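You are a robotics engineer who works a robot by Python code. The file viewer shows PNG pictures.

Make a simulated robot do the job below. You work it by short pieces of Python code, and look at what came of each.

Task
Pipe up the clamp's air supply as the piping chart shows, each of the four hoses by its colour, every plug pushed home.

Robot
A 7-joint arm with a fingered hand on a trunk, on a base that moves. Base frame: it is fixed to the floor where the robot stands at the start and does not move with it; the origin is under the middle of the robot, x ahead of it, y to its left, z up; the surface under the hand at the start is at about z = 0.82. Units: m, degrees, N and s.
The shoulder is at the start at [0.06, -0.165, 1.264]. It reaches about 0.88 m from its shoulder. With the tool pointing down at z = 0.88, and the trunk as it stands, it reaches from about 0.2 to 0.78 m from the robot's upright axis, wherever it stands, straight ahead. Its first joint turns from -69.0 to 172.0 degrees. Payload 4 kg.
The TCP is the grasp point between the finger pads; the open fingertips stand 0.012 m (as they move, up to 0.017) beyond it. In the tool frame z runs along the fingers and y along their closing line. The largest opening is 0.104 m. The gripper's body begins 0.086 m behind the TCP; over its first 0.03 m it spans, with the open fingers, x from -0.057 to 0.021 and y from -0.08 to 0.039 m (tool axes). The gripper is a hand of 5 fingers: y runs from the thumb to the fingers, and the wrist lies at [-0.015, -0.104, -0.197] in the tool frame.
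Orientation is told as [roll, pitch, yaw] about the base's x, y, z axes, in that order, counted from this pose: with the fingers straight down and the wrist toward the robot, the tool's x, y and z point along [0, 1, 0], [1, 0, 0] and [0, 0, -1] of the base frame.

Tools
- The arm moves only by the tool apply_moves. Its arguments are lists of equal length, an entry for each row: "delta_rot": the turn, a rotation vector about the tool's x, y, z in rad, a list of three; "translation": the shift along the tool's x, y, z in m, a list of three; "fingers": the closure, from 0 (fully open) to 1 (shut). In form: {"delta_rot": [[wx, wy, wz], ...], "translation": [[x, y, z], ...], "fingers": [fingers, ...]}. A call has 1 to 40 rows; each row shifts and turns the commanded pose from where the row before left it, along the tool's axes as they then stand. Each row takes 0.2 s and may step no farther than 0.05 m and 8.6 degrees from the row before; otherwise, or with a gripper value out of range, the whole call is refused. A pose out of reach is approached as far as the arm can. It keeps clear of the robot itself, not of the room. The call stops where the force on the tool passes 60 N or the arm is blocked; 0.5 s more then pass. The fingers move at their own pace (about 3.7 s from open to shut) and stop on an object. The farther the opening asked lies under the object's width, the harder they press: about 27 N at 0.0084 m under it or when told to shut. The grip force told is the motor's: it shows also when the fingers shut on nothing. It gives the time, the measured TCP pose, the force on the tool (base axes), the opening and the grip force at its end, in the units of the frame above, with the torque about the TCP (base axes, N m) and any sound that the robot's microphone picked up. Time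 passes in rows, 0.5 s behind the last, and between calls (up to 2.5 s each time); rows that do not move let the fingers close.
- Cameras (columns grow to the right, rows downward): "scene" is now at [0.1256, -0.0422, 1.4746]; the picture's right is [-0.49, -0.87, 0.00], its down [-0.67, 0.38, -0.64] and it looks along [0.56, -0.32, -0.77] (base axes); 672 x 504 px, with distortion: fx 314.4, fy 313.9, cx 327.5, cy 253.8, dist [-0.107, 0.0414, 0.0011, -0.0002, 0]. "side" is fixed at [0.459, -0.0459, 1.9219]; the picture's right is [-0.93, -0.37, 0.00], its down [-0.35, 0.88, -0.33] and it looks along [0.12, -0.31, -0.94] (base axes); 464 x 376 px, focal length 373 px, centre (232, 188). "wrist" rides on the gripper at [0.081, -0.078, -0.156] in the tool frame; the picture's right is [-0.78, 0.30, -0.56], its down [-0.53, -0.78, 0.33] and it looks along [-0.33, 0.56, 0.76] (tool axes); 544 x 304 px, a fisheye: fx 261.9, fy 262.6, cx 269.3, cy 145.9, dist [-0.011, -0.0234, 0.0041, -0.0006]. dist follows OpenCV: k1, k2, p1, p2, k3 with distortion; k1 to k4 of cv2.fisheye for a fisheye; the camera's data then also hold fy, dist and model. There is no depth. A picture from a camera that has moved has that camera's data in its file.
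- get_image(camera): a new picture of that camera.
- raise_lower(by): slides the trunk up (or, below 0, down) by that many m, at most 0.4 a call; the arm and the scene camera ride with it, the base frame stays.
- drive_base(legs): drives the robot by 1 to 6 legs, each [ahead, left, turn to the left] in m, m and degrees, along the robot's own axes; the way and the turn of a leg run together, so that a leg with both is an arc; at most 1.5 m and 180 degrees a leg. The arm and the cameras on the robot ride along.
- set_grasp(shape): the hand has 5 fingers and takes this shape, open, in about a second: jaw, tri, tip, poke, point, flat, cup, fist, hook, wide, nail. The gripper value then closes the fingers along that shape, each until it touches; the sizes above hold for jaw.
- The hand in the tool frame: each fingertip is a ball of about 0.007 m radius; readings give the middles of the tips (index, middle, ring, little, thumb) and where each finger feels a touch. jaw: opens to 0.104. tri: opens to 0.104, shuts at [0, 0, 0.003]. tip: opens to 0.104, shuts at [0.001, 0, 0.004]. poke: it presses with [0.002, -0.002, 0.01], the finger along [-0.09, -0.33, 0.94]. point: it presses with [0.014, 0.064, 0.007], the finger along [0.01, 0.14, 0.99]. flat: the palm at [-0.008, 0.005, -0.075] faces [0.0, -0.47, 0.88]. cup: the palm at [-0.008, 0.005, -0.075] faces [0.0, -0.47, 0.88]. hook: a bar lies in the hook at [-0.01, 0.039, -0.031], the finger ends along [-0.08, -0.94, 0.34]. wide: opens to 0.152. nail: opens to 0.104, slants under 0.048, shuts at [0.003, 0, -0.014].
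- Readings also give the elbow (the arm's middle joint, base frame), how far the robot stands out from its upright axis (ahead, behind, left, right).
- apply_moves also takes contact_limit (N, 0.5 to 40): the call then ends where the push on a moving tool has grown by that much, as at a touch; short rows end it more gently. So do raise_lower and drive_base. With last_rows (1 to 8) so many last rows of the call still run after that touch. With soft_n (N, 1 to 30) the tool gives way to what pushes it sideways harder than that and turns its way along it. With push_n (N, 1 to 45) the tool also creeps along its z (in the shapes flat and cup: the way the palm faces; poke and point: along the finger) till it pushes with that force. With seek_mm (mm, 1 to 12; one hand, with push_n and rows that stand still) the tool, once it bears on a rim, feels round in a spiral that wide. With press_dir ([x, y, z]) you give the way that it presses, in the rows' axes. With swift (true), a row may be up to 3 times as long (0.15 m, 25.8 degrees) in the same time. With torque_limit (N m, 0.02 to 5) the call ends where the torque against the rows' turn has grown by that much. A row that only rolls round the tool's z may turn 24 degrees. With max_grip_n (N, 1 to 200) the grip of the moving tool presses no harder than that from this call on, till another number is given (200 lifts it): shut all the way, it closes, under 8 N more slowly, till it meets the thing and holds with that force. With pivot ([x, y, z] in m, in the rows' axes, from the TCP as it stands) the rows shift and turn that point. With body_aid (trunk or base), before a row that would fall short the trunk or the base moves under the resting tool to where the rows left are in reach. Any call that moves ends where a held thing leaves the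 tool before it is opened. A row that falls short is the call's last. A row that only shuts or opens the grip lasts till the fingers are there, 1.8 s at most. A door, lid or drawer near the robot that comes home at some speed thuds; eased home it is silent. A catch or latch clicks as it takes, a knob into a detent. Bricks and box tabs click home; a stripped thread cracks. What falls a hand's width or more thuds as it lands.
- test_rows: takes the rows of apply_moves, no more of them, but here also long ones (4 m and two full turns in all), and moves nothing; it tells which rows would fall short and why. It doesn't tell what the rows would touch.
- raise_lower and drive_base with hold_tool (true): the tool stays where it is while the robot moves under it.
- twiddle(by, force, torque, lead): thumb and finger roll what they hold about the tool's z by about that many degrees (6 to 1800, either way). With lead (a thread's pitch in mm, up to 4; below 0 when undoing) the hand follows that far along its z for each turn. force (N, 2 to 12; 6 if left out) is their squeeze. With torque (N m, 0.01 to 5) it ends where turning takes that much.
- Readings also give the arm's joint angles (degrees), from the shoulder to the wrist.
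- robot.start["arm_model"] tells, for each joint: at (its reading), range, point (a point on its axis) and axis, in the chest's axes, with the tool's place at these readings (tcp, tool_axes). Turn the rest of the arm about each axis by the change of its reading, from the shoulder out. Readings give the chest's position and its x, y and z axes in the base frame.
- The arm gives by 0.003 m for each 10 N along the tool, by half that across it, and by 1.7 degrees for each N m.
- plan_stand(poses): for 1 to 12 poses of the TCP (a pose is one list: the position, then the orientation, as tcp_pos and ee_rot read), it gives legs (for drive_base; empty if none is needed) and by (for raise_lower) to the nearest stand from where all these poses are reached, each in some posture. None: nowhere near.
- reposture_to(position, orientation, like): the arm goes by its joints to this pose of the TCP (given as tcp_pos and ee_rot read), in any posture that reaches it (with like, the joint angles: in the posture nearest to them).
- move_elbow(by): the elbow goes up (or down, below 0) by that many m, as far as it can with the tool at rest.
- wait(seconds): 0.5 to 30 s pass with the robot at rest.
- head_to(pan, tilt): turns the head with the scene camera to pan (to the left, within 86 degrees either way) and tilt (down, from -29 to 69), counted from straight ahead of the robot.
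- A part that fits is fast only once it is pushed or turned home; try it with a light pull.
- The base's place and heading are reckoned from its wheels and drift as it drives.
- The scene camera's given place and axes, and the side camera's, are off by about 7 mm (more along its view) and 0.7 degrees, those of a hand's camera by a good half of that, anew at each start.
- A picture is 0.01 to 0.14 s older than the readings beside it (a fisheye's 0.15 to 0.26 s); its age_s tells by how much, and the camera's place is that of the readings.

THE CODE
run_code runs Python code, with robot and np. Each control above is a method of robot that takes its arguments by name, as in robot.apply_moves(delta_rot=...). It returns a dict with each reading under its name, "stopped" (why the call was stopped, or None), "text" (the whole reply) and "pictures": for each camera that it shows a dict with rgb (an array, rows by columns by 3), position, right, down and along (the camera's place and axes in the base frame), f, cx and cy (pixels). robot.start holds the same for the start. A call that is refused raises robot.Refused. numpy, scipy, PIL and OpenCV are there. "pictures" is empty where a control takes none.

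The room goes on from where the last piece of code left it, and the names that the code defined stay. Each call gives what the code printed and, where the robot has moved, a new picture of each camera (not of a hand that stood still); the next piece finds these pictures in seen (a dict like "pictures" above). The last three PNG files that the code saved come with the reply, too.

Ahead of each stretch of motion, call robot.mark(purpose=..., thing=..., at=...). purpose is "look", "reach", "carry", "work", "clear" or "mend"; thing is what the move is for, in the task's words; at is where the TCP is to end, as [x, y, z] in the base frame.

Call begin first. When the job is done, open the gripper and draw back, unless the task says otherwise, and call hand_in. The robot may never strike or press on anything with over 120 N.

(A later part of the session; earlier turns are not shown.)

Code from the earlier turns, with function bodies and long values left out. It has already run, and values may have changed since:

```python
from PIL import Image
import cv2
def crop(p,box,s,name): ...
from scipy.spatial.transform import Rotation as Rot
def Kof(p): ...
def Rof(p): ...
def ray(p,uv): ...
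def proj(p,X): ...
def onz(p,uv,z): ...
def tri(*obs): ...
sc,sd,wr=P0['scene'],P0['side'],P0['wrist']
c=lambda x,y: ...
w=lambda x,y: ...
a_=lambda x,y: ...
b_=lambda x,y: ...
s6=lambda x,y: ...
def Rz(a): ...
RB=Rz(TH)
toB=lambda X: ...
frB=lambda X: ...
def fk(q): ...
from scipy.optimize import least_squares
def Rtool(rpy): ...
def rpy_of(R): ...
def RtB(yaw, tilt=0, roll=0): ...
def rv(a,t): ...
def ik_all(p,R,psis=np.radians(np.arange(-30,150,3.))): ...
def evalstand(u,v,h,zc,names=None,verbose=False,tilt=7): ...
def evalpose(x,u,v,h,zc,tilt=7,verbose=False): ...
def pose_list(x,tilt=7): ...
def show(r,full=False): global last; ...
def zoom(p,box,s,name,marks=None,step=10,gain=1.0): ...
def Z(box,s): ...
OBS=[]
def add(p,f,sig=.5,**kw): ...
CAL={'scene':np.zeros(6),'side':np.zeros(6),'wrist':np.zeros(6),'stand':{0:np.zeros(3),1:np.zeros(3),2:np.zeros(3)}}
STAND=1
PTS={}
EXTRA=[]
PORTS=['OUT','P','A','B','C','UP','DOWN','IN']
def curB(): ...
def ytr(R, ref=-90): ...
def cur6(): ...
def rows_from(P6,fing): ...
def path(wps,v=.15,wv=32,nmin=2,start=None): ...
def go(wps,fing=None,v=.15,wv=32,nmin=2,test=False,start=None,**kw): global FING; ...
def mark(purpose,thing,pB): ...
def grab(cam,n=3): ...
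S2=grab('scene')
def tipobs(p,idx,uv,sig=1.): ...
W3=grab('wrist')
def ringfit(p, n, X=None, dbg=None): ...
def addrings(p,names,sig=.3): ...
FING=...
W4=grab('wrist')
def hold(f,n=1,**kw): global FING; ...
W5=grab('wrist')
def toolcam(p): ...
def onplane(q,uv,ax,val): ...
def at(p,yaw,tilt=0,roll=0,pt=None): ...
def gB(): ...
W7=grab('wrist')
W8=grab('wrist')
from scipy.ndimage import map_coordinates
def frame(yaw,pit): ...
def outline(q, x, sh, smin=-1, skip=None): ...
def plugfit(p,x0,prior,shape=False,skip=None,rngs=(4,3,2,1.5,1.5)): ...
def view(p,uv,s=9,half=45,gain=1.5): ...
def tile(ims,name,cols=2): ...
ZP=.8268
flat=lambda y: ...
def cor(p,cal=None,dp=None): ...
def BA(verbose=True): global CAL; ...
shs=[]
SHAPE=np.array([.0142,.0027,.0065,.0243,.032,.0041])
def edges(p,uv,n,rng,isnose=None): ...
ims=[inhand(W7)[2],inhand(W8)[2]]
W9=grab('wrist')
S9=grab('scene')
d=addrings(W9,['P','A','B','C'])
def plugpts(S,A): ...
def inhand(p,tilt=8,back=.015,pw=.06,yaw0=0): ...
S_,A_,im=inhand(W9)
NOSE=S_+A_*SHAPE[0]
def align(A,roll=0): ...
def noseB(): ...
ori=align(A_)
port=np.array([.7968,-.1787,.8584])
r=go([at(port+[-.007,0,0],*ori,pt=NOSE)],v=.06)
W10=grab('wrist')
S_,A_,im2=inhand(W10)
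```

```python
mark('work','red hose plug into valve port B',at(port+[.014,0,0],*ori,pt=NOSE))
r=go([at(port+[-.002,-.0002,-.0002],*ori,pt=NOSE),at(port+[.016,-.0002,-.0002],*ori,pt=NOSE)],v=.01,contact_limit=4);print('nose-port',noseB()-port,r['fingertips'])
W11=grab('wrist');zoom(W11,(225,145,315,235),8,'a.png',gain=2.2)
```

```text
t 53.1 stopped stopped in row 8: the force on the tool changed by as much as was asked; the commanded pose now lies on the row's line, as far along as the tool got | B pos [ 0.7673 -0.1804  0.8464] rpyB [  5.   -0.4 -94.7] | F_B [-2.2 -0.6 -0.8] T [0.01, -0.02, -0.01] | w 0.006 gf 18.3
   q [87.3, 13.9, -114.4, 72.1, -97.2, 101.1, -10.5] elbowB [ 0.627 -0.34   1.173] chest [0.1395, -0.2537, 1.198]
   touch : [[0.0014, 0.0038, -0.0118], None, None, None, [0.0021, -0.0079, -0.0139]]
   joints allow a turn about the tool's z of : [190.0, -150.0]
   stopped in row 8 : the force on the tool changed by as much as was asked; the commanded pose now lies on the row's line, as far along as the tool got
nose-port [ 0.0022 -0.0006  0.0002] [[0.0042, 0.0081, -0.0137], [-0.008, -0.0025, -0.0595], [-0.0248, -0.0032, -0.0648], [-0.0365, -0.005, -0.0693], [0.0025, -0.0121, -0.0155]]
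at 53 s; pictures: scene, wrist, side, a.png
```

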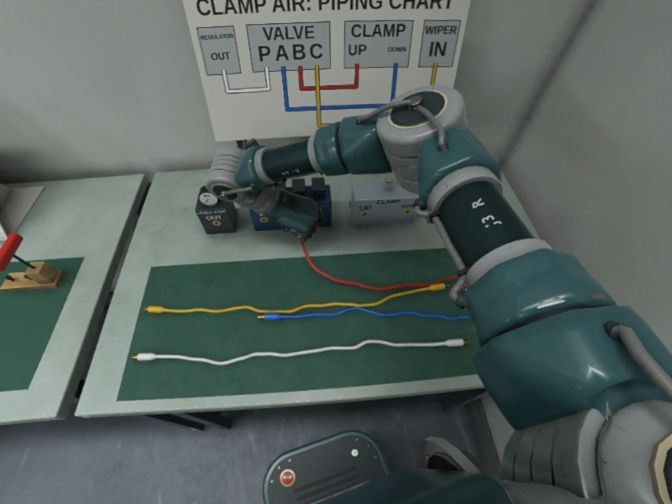

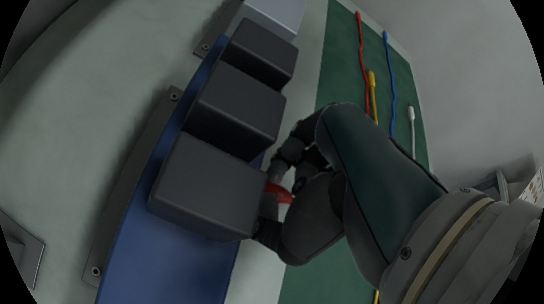

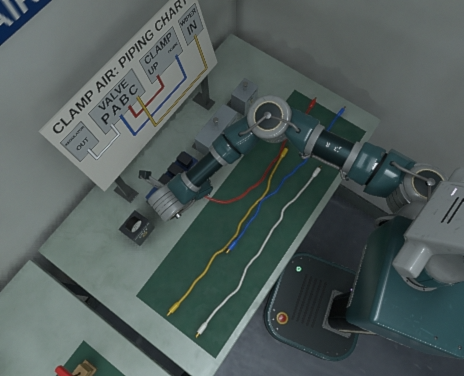

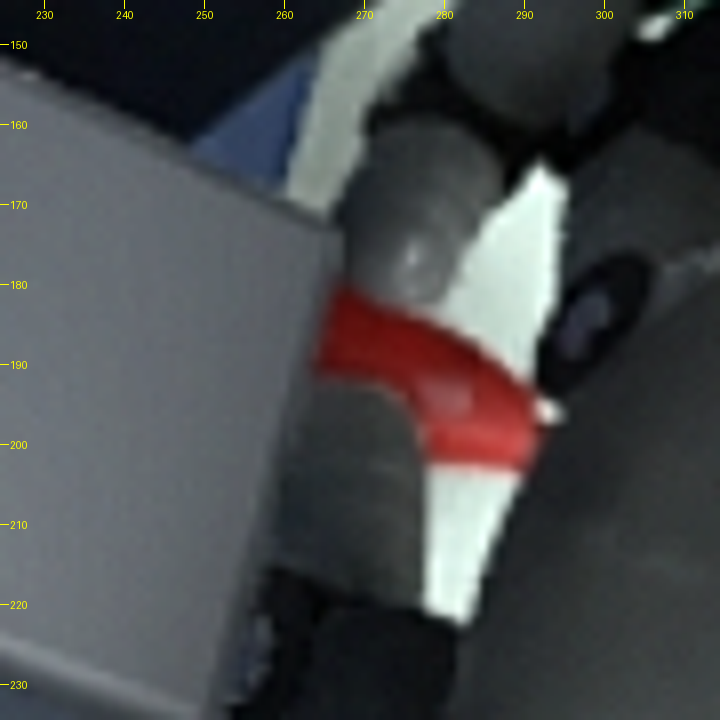

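```python
D2=grab('side',6);S11=grab('scene',6)
S_,A_,im=inhand(W9)
tile([view(D2,proj(cor(D2),np.r_[plugpts(S_,A_),[PTS['B']]]),14,22,gain=2.2),view(S11,proj(cor(S11),np.r_[plugpts(S_,A_),[PTS['B']]]),10,31,gain=2.2)],'a.png')
r=robot.wait(seconds=.5);show(r);print(toB(r['mean force']) if 'mean force' in r else '')
```

```text
shoulder(tool) [ 0.0184 -0.0024 -0.0107] axis(tool) [ 0.9925 -0.079   0.0928] grip behind shoulder 0.0153 | B: nose [ 0.7425 -0.1759  0.8593] yaw,pitch [4.4 2.6] err 0.13
t 53.7 stopped None | B pos [ 0.7673 -0.1801  0.8461] rpyB [  5.   -0.4 -94.7] | F_B [-1.9 -1.3  0.7] T [-0.01, -0.03, -0.01] | w 0.006 gf 18.3
   q [87.2, 13.8, -114.4, 72.0, -97.2, 101.1, -10.5] elbowB [ 0.63  -0.342  1.171] chest [0.1394, -0.2537, 1.198]
   mean force : [-2.23, -0.01, 0.26]
   touch : [[0.0017, 0.0036, -0.0119], None, None, None, [0.002, -0.0082, -0.0138]]
[-2.1623 -0.5454  0.26  ]
at 54 s; pictures: scene, wrist, side, a.png
```

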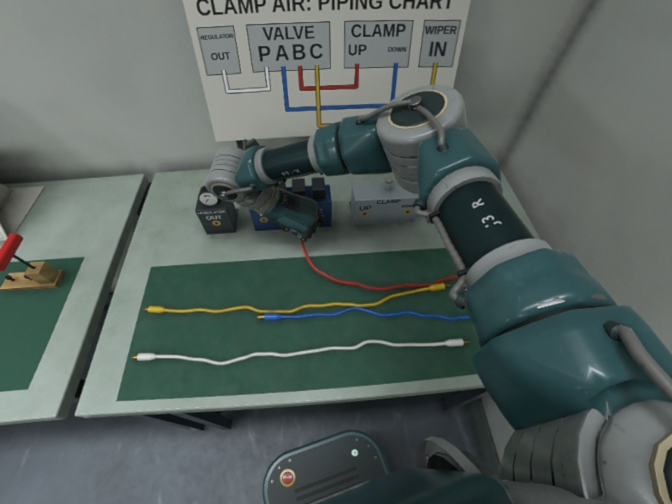

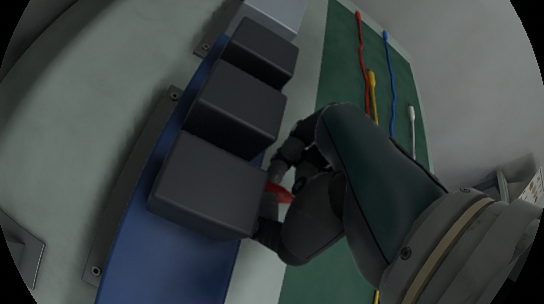

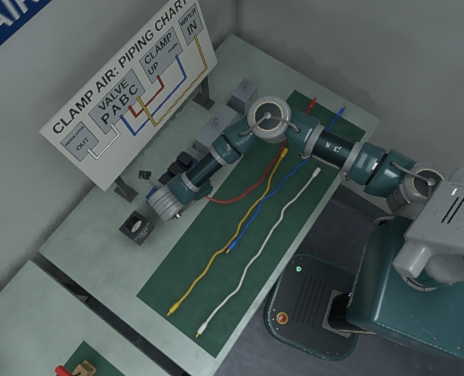

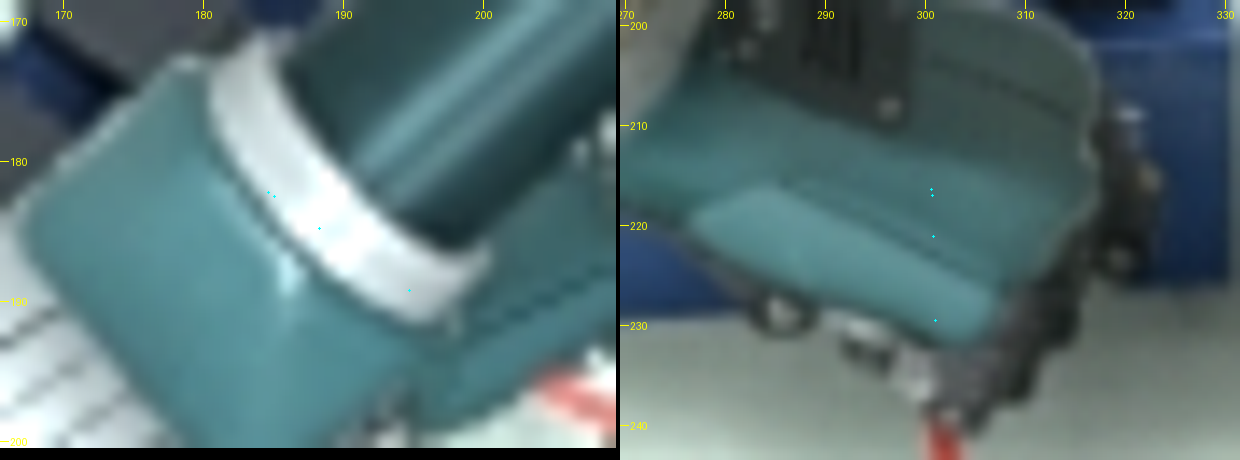

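```python
def shift(d,v=.01,still=0,fing=None,**kw):
    global FING
    s=cur6();P6=path([s+np.r_[d,0,0,0]],v=v,start=s,nmin=1);P6=np.r_[P6,np.repeat(P6[-1:],still,0)]
    FING=FING if fing is None else fing
    r=robot.apply_moves(**rows_from(P6,FING),**kw);show(r);print('   nose-port',noseB()-port,'tips',r['fingertips'][0],r['fingertips'][4]);return r
r=shift([.012,0,0],v=.008,contact_limit=6)
W12=grab('wrist');tile([zoom(p,(240,155,310,225),8,None,gain=2.2) for p in(W11,W12)],'a.png')
```

```text
t 55.4 stopped stopped in row 6: the force on the tool changed by as much as was asked; the commanded pose now lies on the row's line, as far along as the tool got | B pos [ 0.7673 -0.1799  0.846 ] rpyB [  5.1  -0.4 -94.6] | F_B [-5.  -0.3  1.3] T [-0.02, -0.09, 0.04] | w 0.0059 gf 18.2
   q [87.2, 13.8, -114.4, 71.9, -97.3, 101.0, -10.7] elbowB [ 0.626 -0.341  1.174] chest [0.1363, -0.2547, 1.1989]
   touch : [[0.0024, 0.0035, -0.0114], None, None, None, [0.0017, -0.0083, -0.0138]]
   joints allow a turn about the tool's z of : [190.0, -150.0]
   stopped in row 6 : the force on the tool changed by as much as was asked; the commanded pose now lies on the row's line, as far along as the tool got
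   nose-port [ 0.0022 -0.0001 -0.0002] tips [0.0042, 0.0081, -0.0137] [0.0021, -0.0127, -0.0147]
at 56 s; pictures: scene, wrist, side, a.png
```

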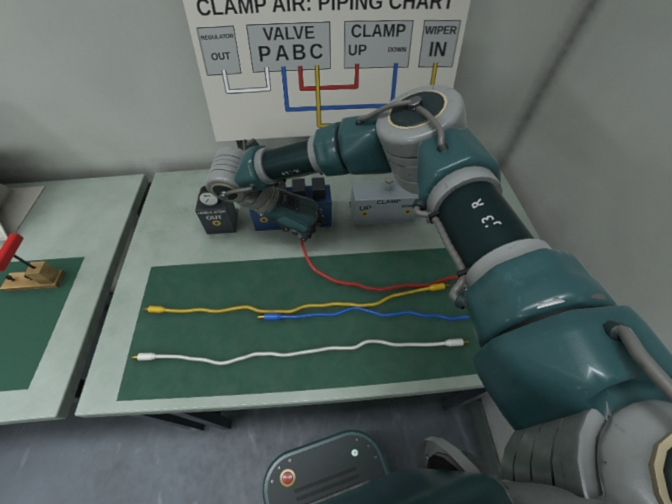

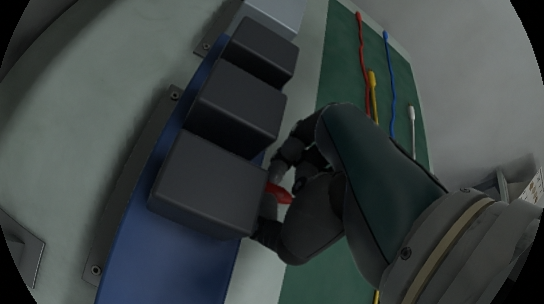

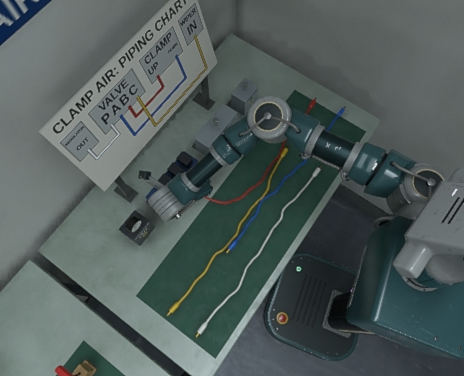

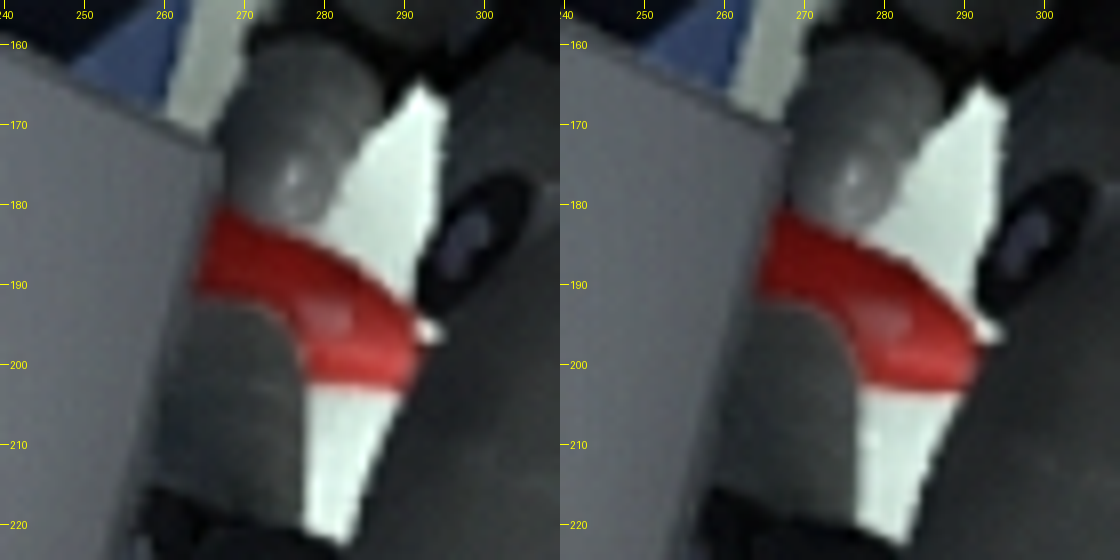

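```python
def press(n,seek=None,rows=3,**kw):
    p,R=curB();d=(R.T@[1,0,0]).tolist()
    if seek: kw['seek_mm']=seek
    r=robot.apply_moves(delta_rot=[[0,0,0]]*rows,translation=[[0,0,0]]*rows,fingers=[FING]*rows,push_n=n,press_dir=d,**kw);show(r)
    print('   nose-port',noseB()-port,'tips',r['fingertips'][0],r['fingertips'][4]);return r
r=press(13,seek=4);print(r['text'])
W13=grab('wrist');tile([zoom(p,(240,155,310,225),8,None,gain=2.2) for p in(W12,W13)],'a.png')
```

```text
t 67.3 stopped stopped in row 3: it sank and bears again, or is held from two sides; the commanded pose is now the measured one | B pos [ 0.777  -0.1787  0.8472] rpyB [  8.6   0.8 -96.3] | F_B [-4.4 -1.1  2.1] T [-0.03, -0.06, -0.01] | w 0.0058 gf 18.2
   q [87.2, 14.0, -114.4, 71.8, -99.1, 99.6, -7.6] elbowB [ 0.63  -0.338  1.173] chest [0.1366, -0.255, 1.1989]
   mean force : [-5.33, 0.9, 0.68]
   touch : [[0.0026, 0.0046, -0.0121], None, None, None, [0.0019, -0.0069, -0.0123]]
   joints allow a turn about the tool's z of : [190.0, -160.0]
   the tool went since the first touch : [0.011, -0.0025, 0.0001]
   stopped in row 3 : it sank and bears again, or is held from two sides; the commanded pose is now the measured one
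   nose-port [ 0.0111 -0.      0.003 ] tips [0.0024, 0.0088, -0.0123] [0.0012, -0.0126, -0.0161]
clock: 67.3
tcp_pos: [0.7113, -0.3601, 0.8472]
ee_rot: [8.6, 0.8, -110.2]
contact_force: [-4.5, 0.0, 2.1]
mean force: [-5.33, 0.9, 0.68]
wrist_torque: [-0.03, -0.06, -0.01]
grip_width: 0.0058
gripper_force: 18.2
shape: nail
fingertips: [[0.0024, 0.0088, -0.0123], [-0.008, -0.0025, -0.0595], [-0.0248, -0.0032, -0.0648], [-0.0365, -0.005, -0.0693], [0.0012, -0.0126, -0.0161]]
touch: [[0.0026, 0.0046, -0.0121], -, -, -, [0.0019, -0.0069, -0.0123]]
joint angles: [87.2, 14.0, -114.4, 71.8, -99.1, 99.6, -7.6]
elbow: [0.5301, -0.4789, 1.1731]
joints allow a turn about the tool's z of: [190.0, -160.0]
the tool went since the first touch: [0.011, -0.0025, 0.0001]
trunk travel left (down, up): [-0.694, 0.216]
robot x, y, heading: [0.1351, -0.2514, -0.2]
stands out: [0.624, 0.24, 0.24, 0.31]
chest position: [0.1366, -0.255, 1.1989]
chest axes: [[1.0, -0.0018, -0.0023], [0.0018, 1.0, 0.0015], [0.0023, -0.0015, 1.0]]
head pan, tilt: [-17.9, 55.9]
stopped in row 3: it sank and bears again, or is held from two sides; the commanded pose is now the measured one
at 67 s; pictures: scene, wrist, side, a.png
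```

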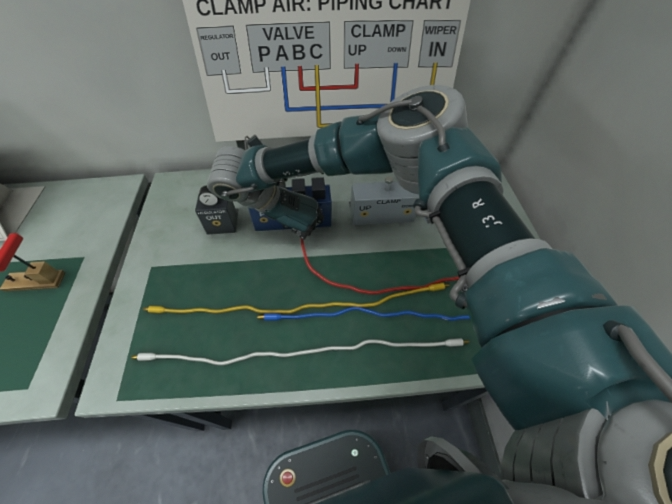

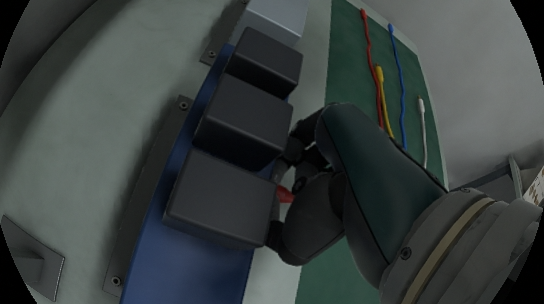

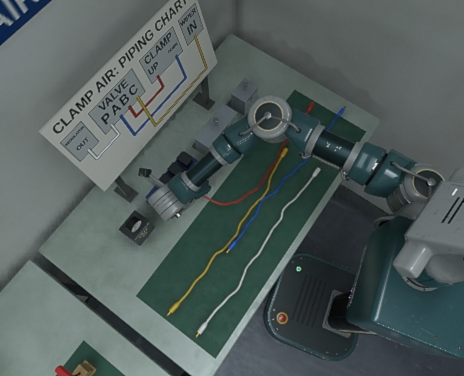

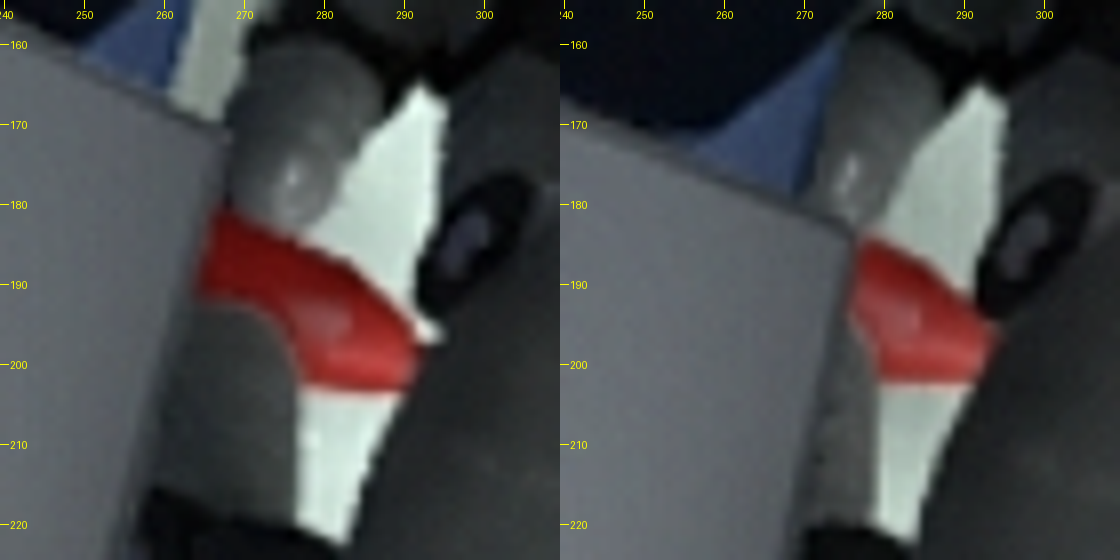

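```python
r=shift([.016,0,0],v=.01,contact_limit=16);print(r['text'])
W14=grab('wrist');tile([zoom(p,(240,155,310,225),8,None,gain=2.2) for p in(W13,W14)],'a.png')
```

```text
t 69.8 stopped None | B pos [ 0.7879 -0.1793  0.8473] rpyB [  8.5   0.8 -96.3] | F_B [-17.5  -1.1   2.7] T [-0.03, -0.23, 0.03] | w 0.0059 gf 17.8
   q [86.8, 13.0, -114.5, 68.1, -99.2, 99.1, -10.5] elbowB [ 0.628 -0.336  1.172] chest [0.1353, -0.2523, 1.1982]
   touch : [[0.0031, 0.0053, -0.0127], None, None, None, [0.0022, -0.0072, -0.0138]]
   joints allow a turn about the tool's z of : [190.0, -150.0]
   heard : snap
   nose-port [ 0.022  -0.0006  0.0031] tips [0.0043, 0.0091, -0.0128] [0.0012, -0.0126, -0.0161]
clock: 69.8
tcp_pos: [0.7218, -0.3633, 0.8473]
ee_rot: [8.5, 0.8, -110.2]
contact_force: [-17.3, 3.1, 2.7]
wrist_torque: [-0.03, -0.23, 0.03]
grip_width: 0.0059
gripper_force: 17.8
shape: nail
fingertips: [[0.0043, 0.0091, -0.0128], [-0.008, -0.0025, -0.0595], [-0.0248, -0.0032, -0.0648], [-0.0365, -0.005, -0.0693], [0.0012, -0.0126, -0.0161]]
touch: [[0.0031, 0.0053, -0.0127], -, -, -, [0.0022, -0.0072, -0.0138]]
joint angles: [86.8, 13.0, -114.5, 68.1, -99.2, 99.1, -10.5]
elbow: [0.5291, -0.4769, 1.1716]
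joints allow a turn about the tool's z of: [190.0, -150.0]
trunk travel left (down, up): [-0.694, 0.216]
robot x, y, heading: [0.1348, -0.2514, -0.2]
stands out: [0.635, 0.24, 0.24, 0.304]
chest position: [0.1353, -0.2523, 1.1982]
chest axes: [[1.0, -0.0016, 0.0002], [0.0016, 1.0, 0.001], [-0.0002, -0.001, 1.0]]
head pan, tilt: [-17.9, 55.9]
heard: snap
at 70 s; pictures: scene, wrist, side, a.png
```

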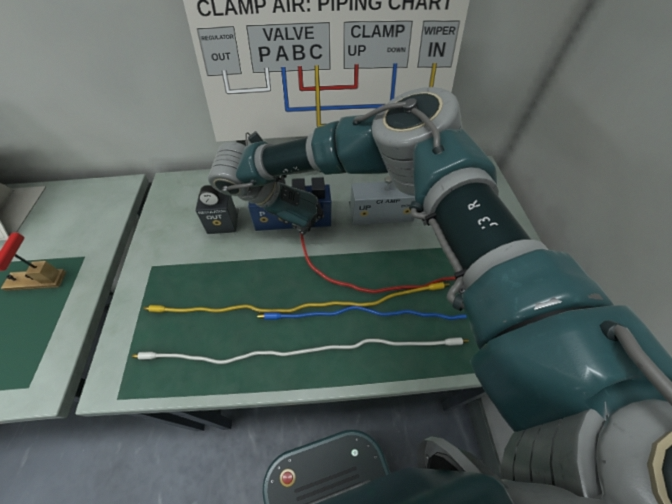

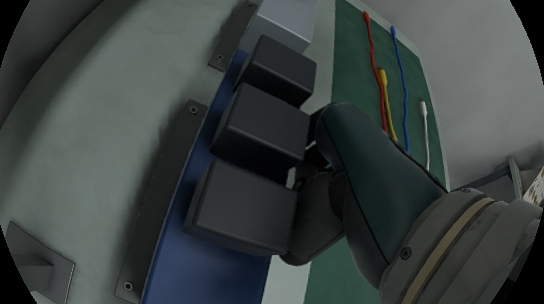

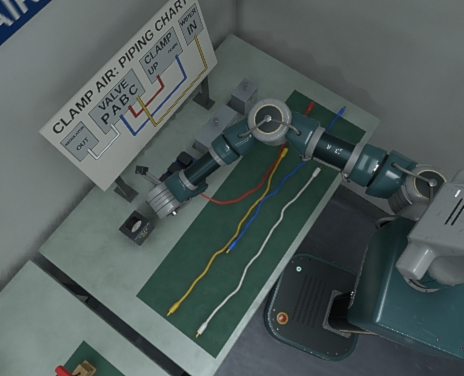

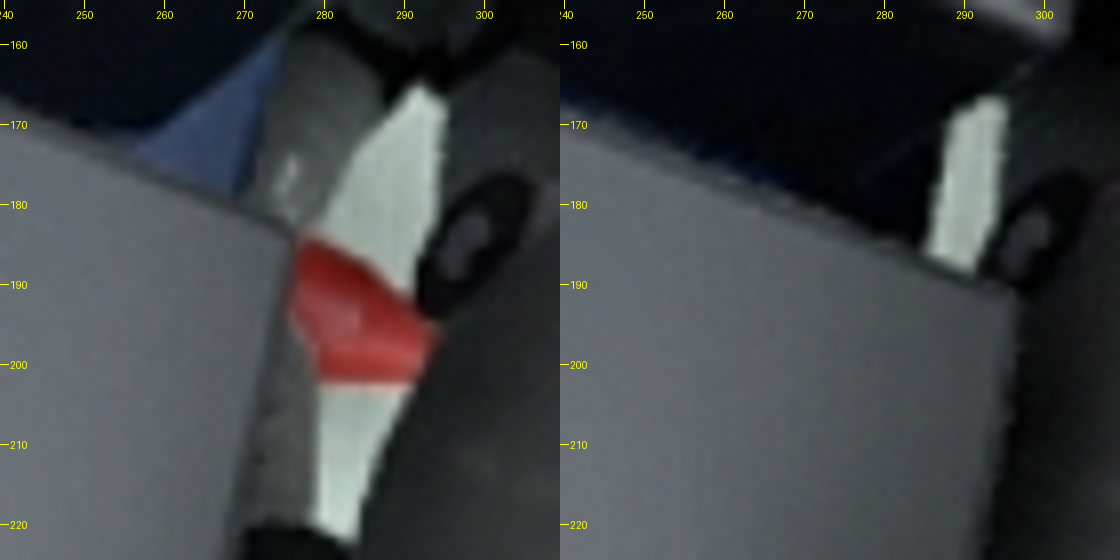

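```python
r=shift([-.009,0,0],v=.02,still=3)
W15=grab('wrist');tile([zoom(p,(240,155,310,225),8,None,gain=2.2) for p in(W14,W15)],'a.png')
```

```text
t 71.4 stopped None | B pos [ 0.7863 -0.1783  0.8476] rpyB [  8.6   0.8 -96.2] | F_B [-0.2 -1.5  1.6] T [0.04, -0.02, 0.06] | w 0.0059 gf 18.0
   q [87.1, 13.5, -114.4, 70.0, -99.3, 99.4, -9.1] elbowB [ 0.627 -0.338  1.173] chest [0.1375, -0.2547, 1.1984]
   mean force : [-0.76, -1.11, 1.96]
   touch : [[0.0031, 0.0041, -0.0128], None, None, None, [0.0044, -0.0069, -0.0144]]
   joints allow a turn about the tool's z of : [190.0, -160.0]
   nose-port [0.0203 0.0004 0.0034] tips [0.0043, 0.0091, -0.0128] [0.0026, -0.012, -0.0152]
at 71 s; pictures: scene, wrist, side, a.png
```

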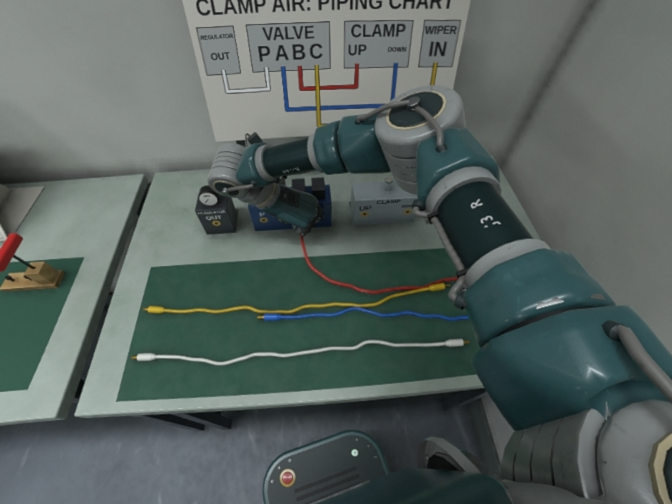

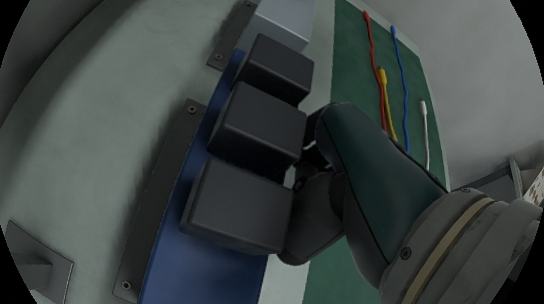

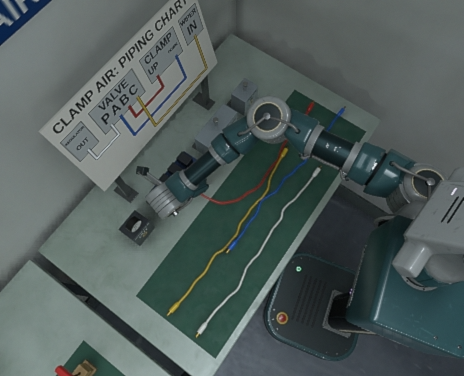

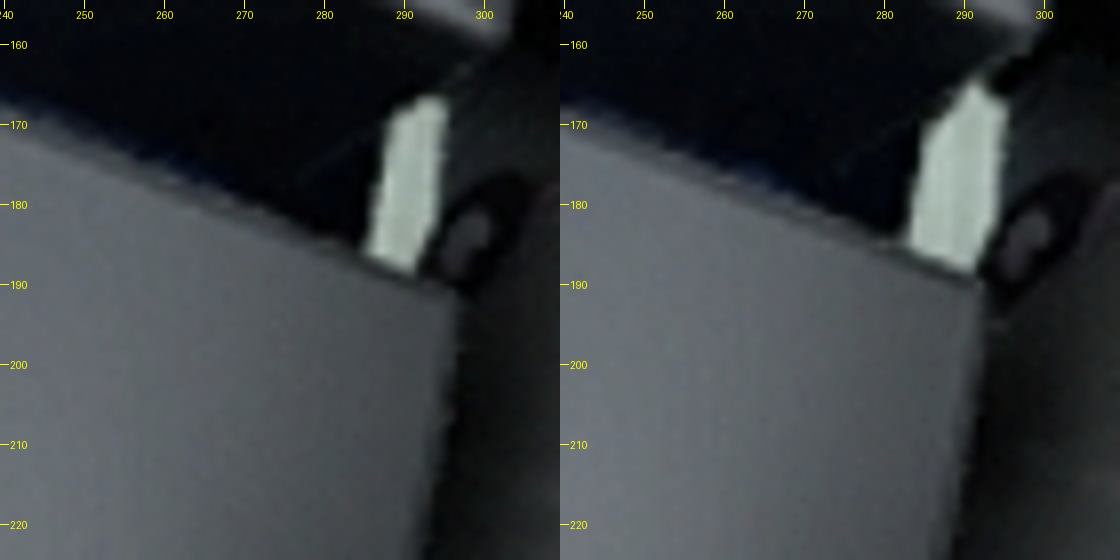

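```python
r=shift([-.004,0,0],v=.015,still=3)
W16=grab('wrist');D3=grab('side');S16=grab('scene')
tile([zoom(W16,(340,0,440,160),6,None,gain=1.7),zoom(D3,(265,75,365,185),8,None,gain=1.7)],'a.png')
```

```text
t 72.5 stopped None | B pos [ 0.784  -0.1789  0.8472] rpyB [  8.7   0.9 -96.2] | F_B [ 7.6 -0.7  1.8] T [0.04, 0.09, 0.07] | w 0.0058 gf 18.2
   q [87.2, 13.8, -114.3, 70.9, -99.3, 99.5, -8.4] elbowB [ 0.628 -0.339  1.174] chest [0.1396, -0.255, 1.198]
   mean force : [5.92, -1.74, 1.4]
   touch : [[0.0028, 0.0049, -0.0122], None, None, None, [0.0047, -0.0074, -0.0143]]
   joints allow a turn about the tool's z of : [190.0, -160.0]
   nose-port [ 0.0181 -0.0002  0.0031] tips [0.0043, 0.0091, -0.0128] [0.0038, -0.0125, -0.0147]
at 73 s; pictures: scene, wrist, side, a.png
```

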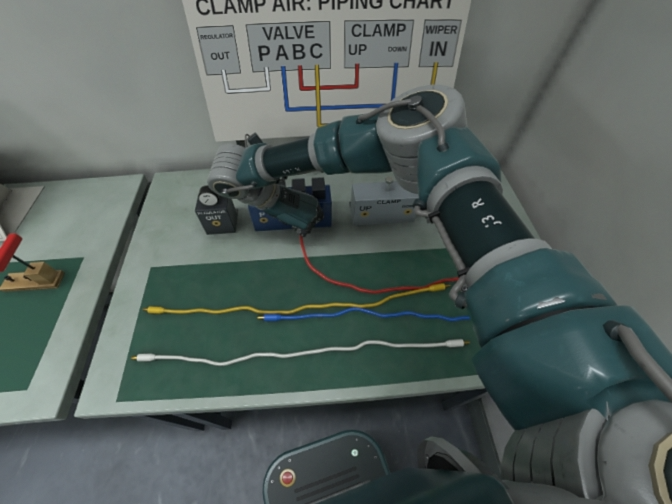

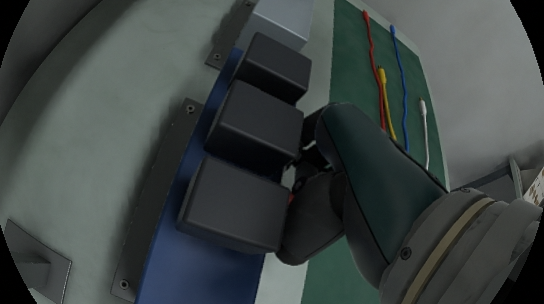

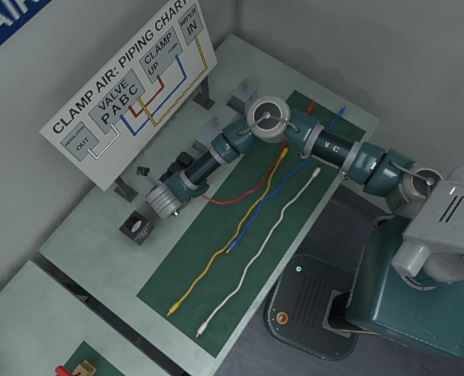

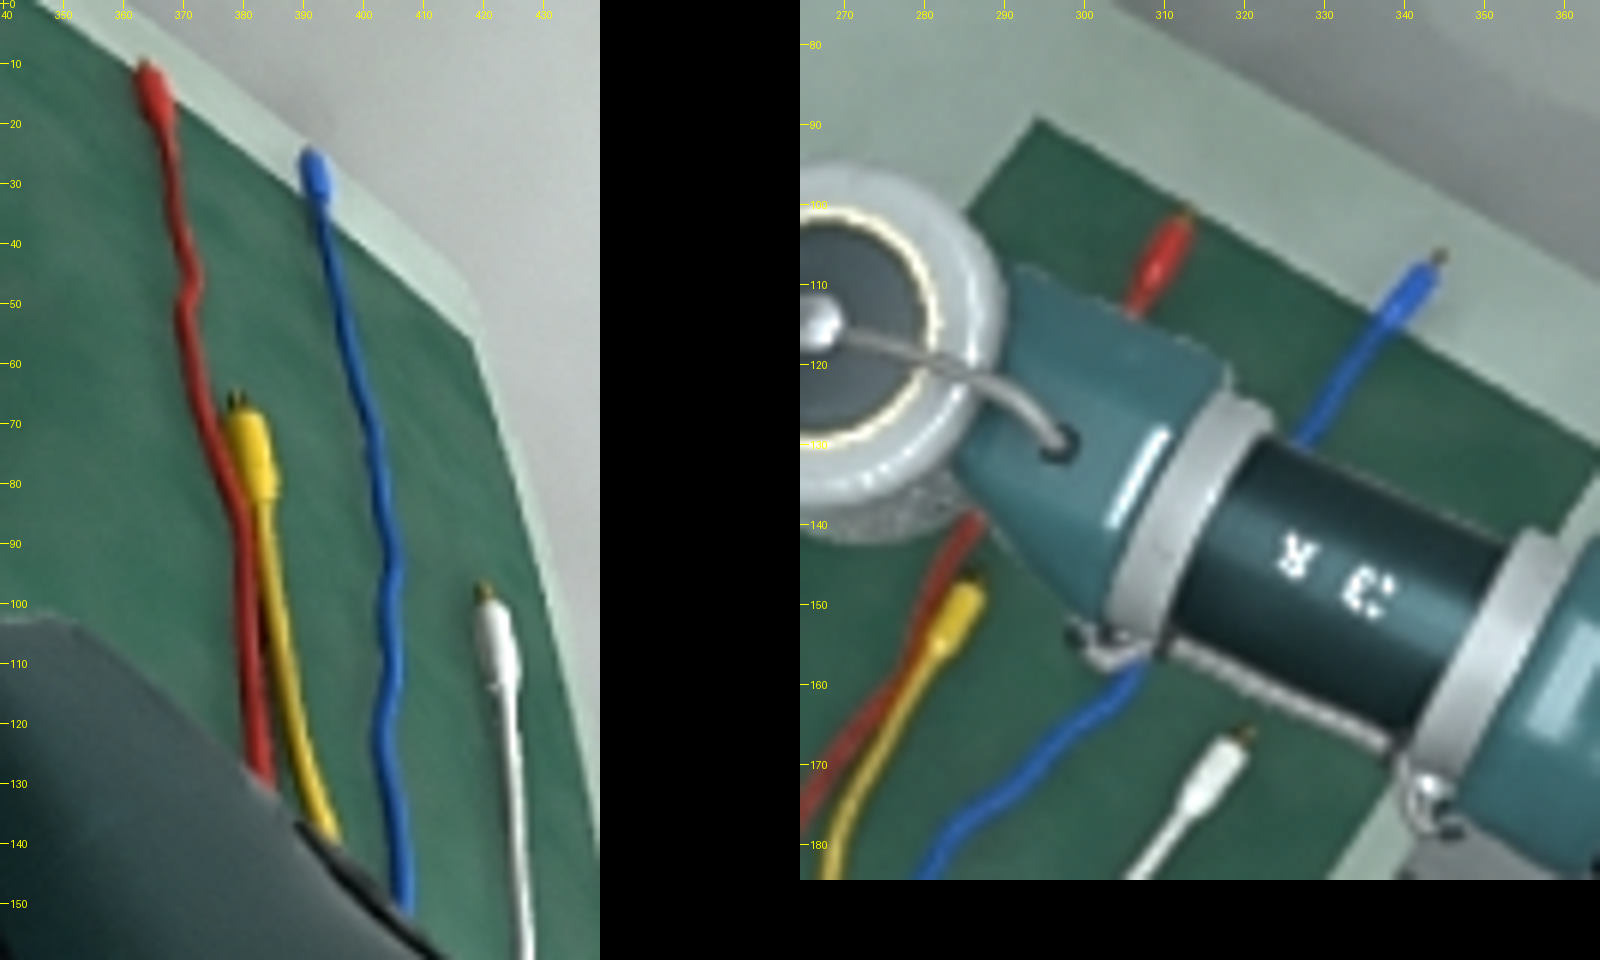

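```python
zD=lambda x,y:Z((265,75),8)(x-800,y);zW=Z((340,0),6)
for n,a,b in(('rRt',(1193,205),(143,58)),('rRs',(1181,222),(147,68)),('rRtail',(1143,292),(162,122)),('yRt',(978,565),(236,394)),('yRs',(969,588),(244,415)),('bRt',(1444,250),(308,146))):
    print(n,toB(onz(cor(D3),zD(*a),ZP)),toB(onz(cor(W16),zW(*b),ZP)))
print('wall',toB(onz(cor(sd),c(835,455),.1)),toB(onz(cor(sd),c(835,490),0)),toB(onz(cor(sd),c(955,570),0)),toB(onz(cor(S2),(466,425),0)))
print('table',toB(onz(cor(sc),b_(815,697),.82)),toB(onz(cor(sc),b_(238,74),.82)))
print('chart BL',toB(tri((cor(sc),(220+143/5,30+658/5)),(cor(sd),s6(25,788)))[0]))
g=gB();print(g)
wps=[at(g+[-.008,0,.02],-96,8.5),at([.74,-.24,.93],-105,8),at([.66,-.53,.93],-155,8),at([.637,-.64,.865],-173,8)]
t=go(wps,fing=.76,v=.2,wv=35,test=True);print(t.keys())
evalpose((.637,-.65,.813,-173),toB([.135,-.2514,0])[0],toB([.135,-.2514,0])[1],13.7,1.2,8,True)
```

```text
rRt [ 0.6353 -0.6747  0.8268] [ 0.6393 -0.6798  0.8268]
rRs [ 0.6351 -0.6646  0.8268] [ 0.638  -0.6724  0.8268]
rRtail [ 0.6305 -0.6264  0.8268] [ 0.635  -0.631   0.8268]
yRt [ 0.6186 -0.4797  0.8268] [ 0.6193 -0.4811  0.8268]
yRs [ 0.6161 -0.4689  0.8268] [ 0.617  -0.4731  0.8268]
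bRt [ 0.5378 -0.7174  0.8268] [ 0.5412 -0.7231  0.8268]
wall [ 0.3886 -0.8086  0.1   ] [ 0.3593 -0.8122 -0.    ] [ 0.172  -0.8071  0.    ] [ 0.3973 -0.7706  0.    ]
table [ 0.4163 -0.7446  0.82  ] [ 1.0346 -0.7483  0.82  ]
chart BL [ 0.9166 -0.0077  0.9884]
[ 0.7844 -0.1799  0.8622]
20 rows: every row is in reach
fingertips at the last pose, as now bent (base frame): [[0.452, -0.773, 0.864], [0.466, -0.756, 0.907], [0.47, -0.739, 0.911], [0.472, -0.727, 0.914], [0.473, -0.776, 0.866]]
dict_keys(['stopped', 'text', 'every row is in reach', 'fingertips at the last pose, as now bent (base frame)', 'pictures'])
[  85.   73. -120.   76.  -84.   94.   10.] m 21 psi 118.0 [ 91. 127.] d 0.545 elbow [ 0.47 -0.64  1.18]
at 73 s; pictures: scene, wrist, side
```

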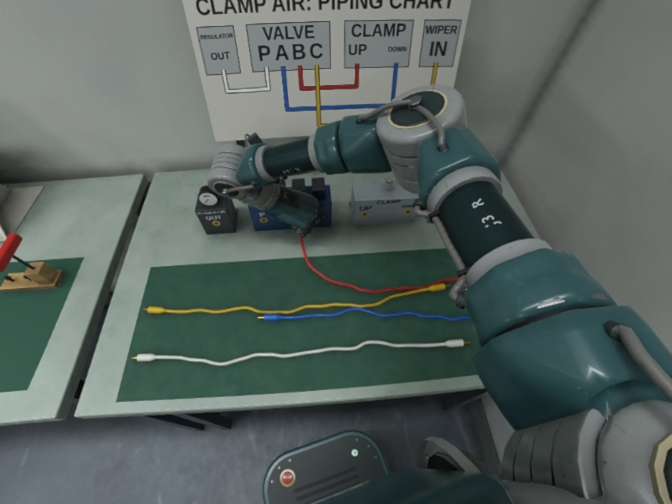

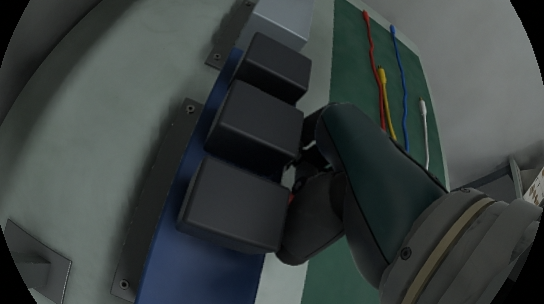

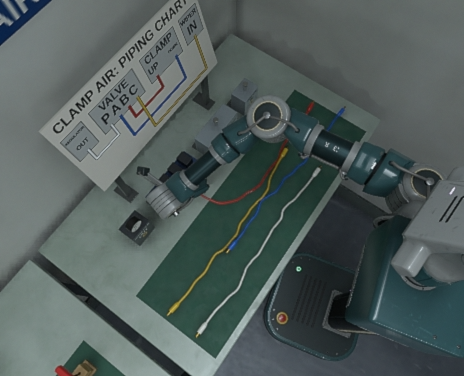

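```python
mark('clear','red hose plug in valve port B',wps[1])
r=hold(.77,1)
mark('reach','red hose, right plug',at([.636,-.65,.827],-174,8))
wps[-1]=at([.635,-.642,.87],-174,8)
r=go(wps,v=.2,wv=35)
W17=grab('wrist');S17=grab('scene');D4=grab('side')
def tablefit(p,S,yaw,rngs=(7,6,5,4,3,2,1.5)):
    x,uv,e=plugfit(p,[*S,ZP,np.radians(yaw),0],flat,rngs=rngs);print('shoulder',x[:3],'dir',np.degrees(x[3]).round(1),'err',round(e,2));return x,view(p,uv,7)
x,im=tablefit(W17,(.637,-.667),-84)
tile([im,zoom(S17,(260,190,340,260),8,None,gain=1.5),zoom(D4,(160,160,220,215),10,None,gain=1.7)],'a.png')
```

```text
t 74.8 stopped None | B pos [ 0.7841 -0.1794  0.8484] rpyB [  8.6   0.8 -96.3] | F_B [-0.1 -0.6 -0.1] T [-0.04, -0.03, 0.02] | w 0.0243 gf 0.0
   q [87.2, 13.8, -114.4, 70.5, -99.2, 99.5, -8.8] elbowB [ 0.628 -0.339  1.174] chest [0.1386, -0.2537, 1.2003]
   mean force : [0.46, 0.18, 0.08]
   joints allow a turn about the tool's z of : [190.0, -160.0]
t 79.3 stopped None | B pos [ 0.6317 -0.6426  0.8525] rpyB [   7.8    0.1 -174.1] | F_B [-0.2 -0.7 -0.6] T [-0.01, -0.01, -0.02] | w 0.0237 gf 0.0
   q [98.6, 77.4, -127.3, 84.1, -83.3, 99.0, 15.2] elbowB [ 0.455 -0.656  1.202] chest [0.1363, -0.2577, 1.1979]
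   joints allow a turn about the tool's z of : [160.0, -180.0]
shoulder [ 0.639  -0.6614  0.8268] dir -84.8 err 0.28
at 79 s; pictures: scene, wrist, side, a.png
```

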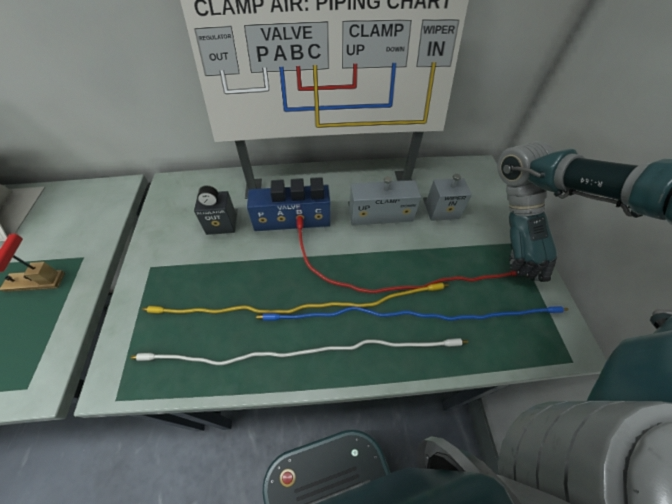

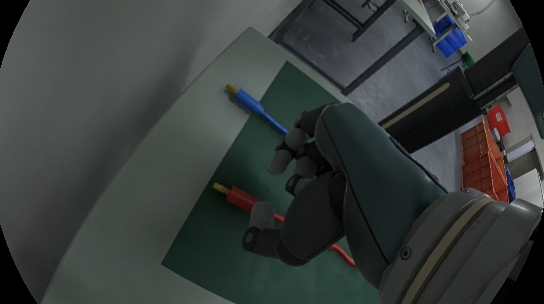

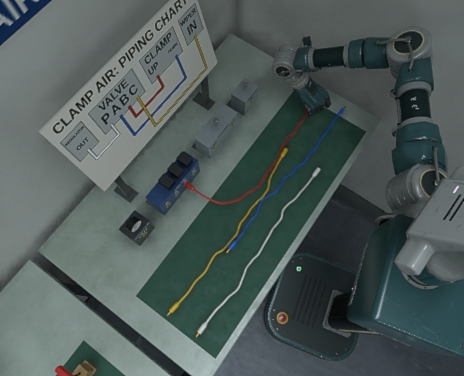

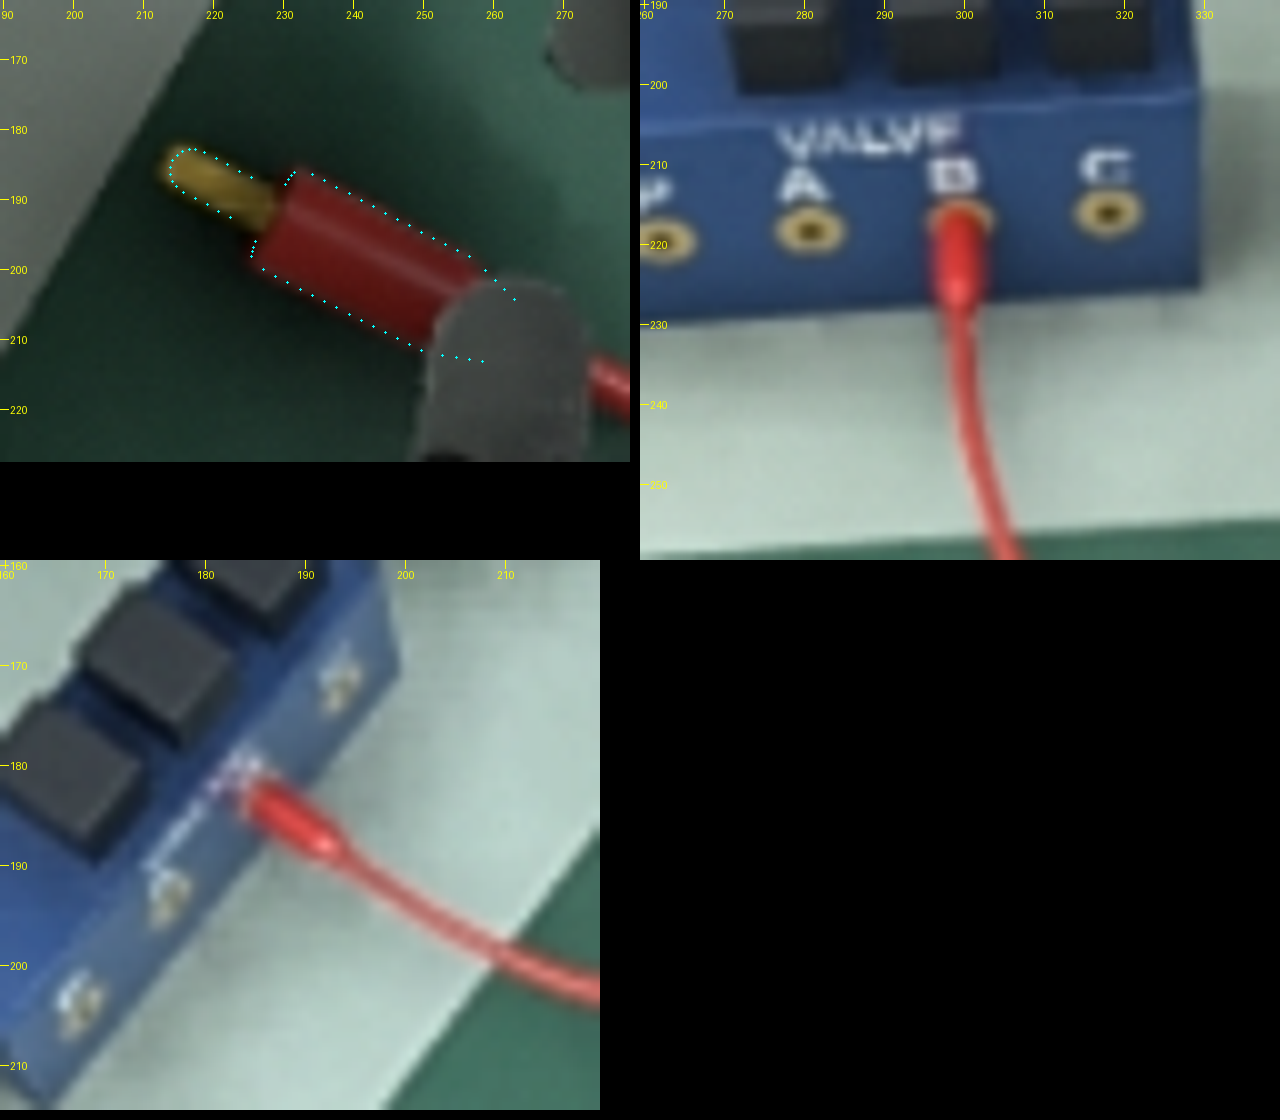

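```python
def pick(x,back=.018,tilt=8,side=0.):
    a=frame(x[3],0)[0];yaw=np.degrees(x[3])-90;yaw=(yaw+270)%360-270
    G=np.r_[(x[:3]-a*back)[:2],.8235]+RtB(yaw)[:,1]*(.0015+side)
    r=go([at(G+[0,0,.016],yaw,tilt)],v=.08)
    r=go([at(G,yaw,tilt)],v=.02,contact_limit=2.5);print('G',gB(),'aim',G)
    return r
def pinch():
    r=hold(1.,5,max_grip_n=8,push_n=3)
    if r['grip_width']>.006: r=hold(1.,1,max_grip_n=20)
    print(r['fingertips'][0],r['fingertips'][4],gB());return r
r=pick(x)
if gB()[2]<.8315: r=pinch()
W18=grab('wrist');S_,A_,im=inhand(W18,back=.018);tile([im],'a.png')
```

```text
t 80.6 stopped None | B pos [ 0.6373 -0.641   0.8257] rpyB [   8.4   -0.1 -174.7] | F_B [-0.1 -0.3 -1. ] T [0.03, 0.0, 0.01] | w 0.0237 gf 0.0
   q [94.0, 74.1, -127.8, 80.3, -81.8, 94.6, 14.8] elbowB [ 0.472 -0.643  1.195] chest [0.1364, -0.2575, 1.1979]
   joints allow a turn about the tool's z of : [150.0, -190.0]
t 82.3 stopped stopped in row 6: the force on the tool changed by as much as was asked; the commanded pose now lies on the row's line, as far along as the tool got | B pos [ 0.6368 -0.6436  0.8139] rpyB [   7.8   -0.2 -174.8] | F_B [0.5 0.1 0.7] T [0.0, 0.0, -0.02] | w 0.0238 gf 0.0
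   q [90.5, 74.0, -124.9, 79.1, -82.0, 94.1, 13.9] elbowB [ 0.472 -0.645  1.188] chest [0.1362, -0.2585, 1.1952]
   touch : [[0.0019, 0.019, -0.0072], None, None, None, None]
   joints allow a turn about the tool's z of : [150.0, -190.0]
   stopped in row 6 : the force on the tool changed by as much as was asked; the commanded pose now lies on the row's line, as far along as the tool got
G [ 0.6362 -0.6443  0.8289] aim [ 0.6359 -0.6436  0.8235]
t 84.9 stopped None | B pos [ 0.6366 -0.6427  0.8128] rpyB [   7.8   -0.2 -174.8] | F_B [-0.7  0.6  4.2] T [-0.01, 0.02, -0.03] | w 0.0076 gf 8.3
   q [90.4, 73.9, -124.9, 79.0, -82.0, 93.9, 13.8] elbowB [ 0.472 -0.645  1.188] chest [0.1359, -0.258, 1.1952]
   mean force : [-0.4, 0.76, 3.19]
   touch : [[0.0034, 0.0067, -0.013], None, None, None, [0.0023, -0.0077, -0.0143]]
   joints allow a turn about the tool's z of : [150.0, -190.0]
t 85.6 stopped None | B pos [ 0.636  -0.6427  0.8118] rpyB [   7.9   -0.1 -174.7] | F_B [-0.7 -0.2  3.5] T [0.02, -0.04, 0.01] | w 0.0068 gf 20.2
   q [90.3, 73.9, -124.9, 79.0, -82.0, 93.9, 13.8] elbowB [ 0.472 -0.645  1.188] chest [0.136, -0.2584, 1.1952]
   mean force : [-0.5, 0.33, 3.09]
   touch : [[0.0032, 0.0058, -0.0137], None, None, None, [0.0016, -0.0088, -0.0144]]
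   joints allow a turn about the tool's z of : [150.0, -190.0]
[0.0046, 0.0089, -0.0139] [0.0021, -0.0116, -0.0154] [ 0.6354 -0.6434  0.8268]
shoulder(tool) [ 0.017  -0.0008 -0.0108] axis(tool) [0.9905 0.0295 0.1345] grip behind shoulder 0.0138 | B: nose [ 0.6392 -0.6721  0.8248] yaw,pitch [-86.4   0.2] err 0.69
at 86 s; pictures: scene, wrist, side, a.png
```

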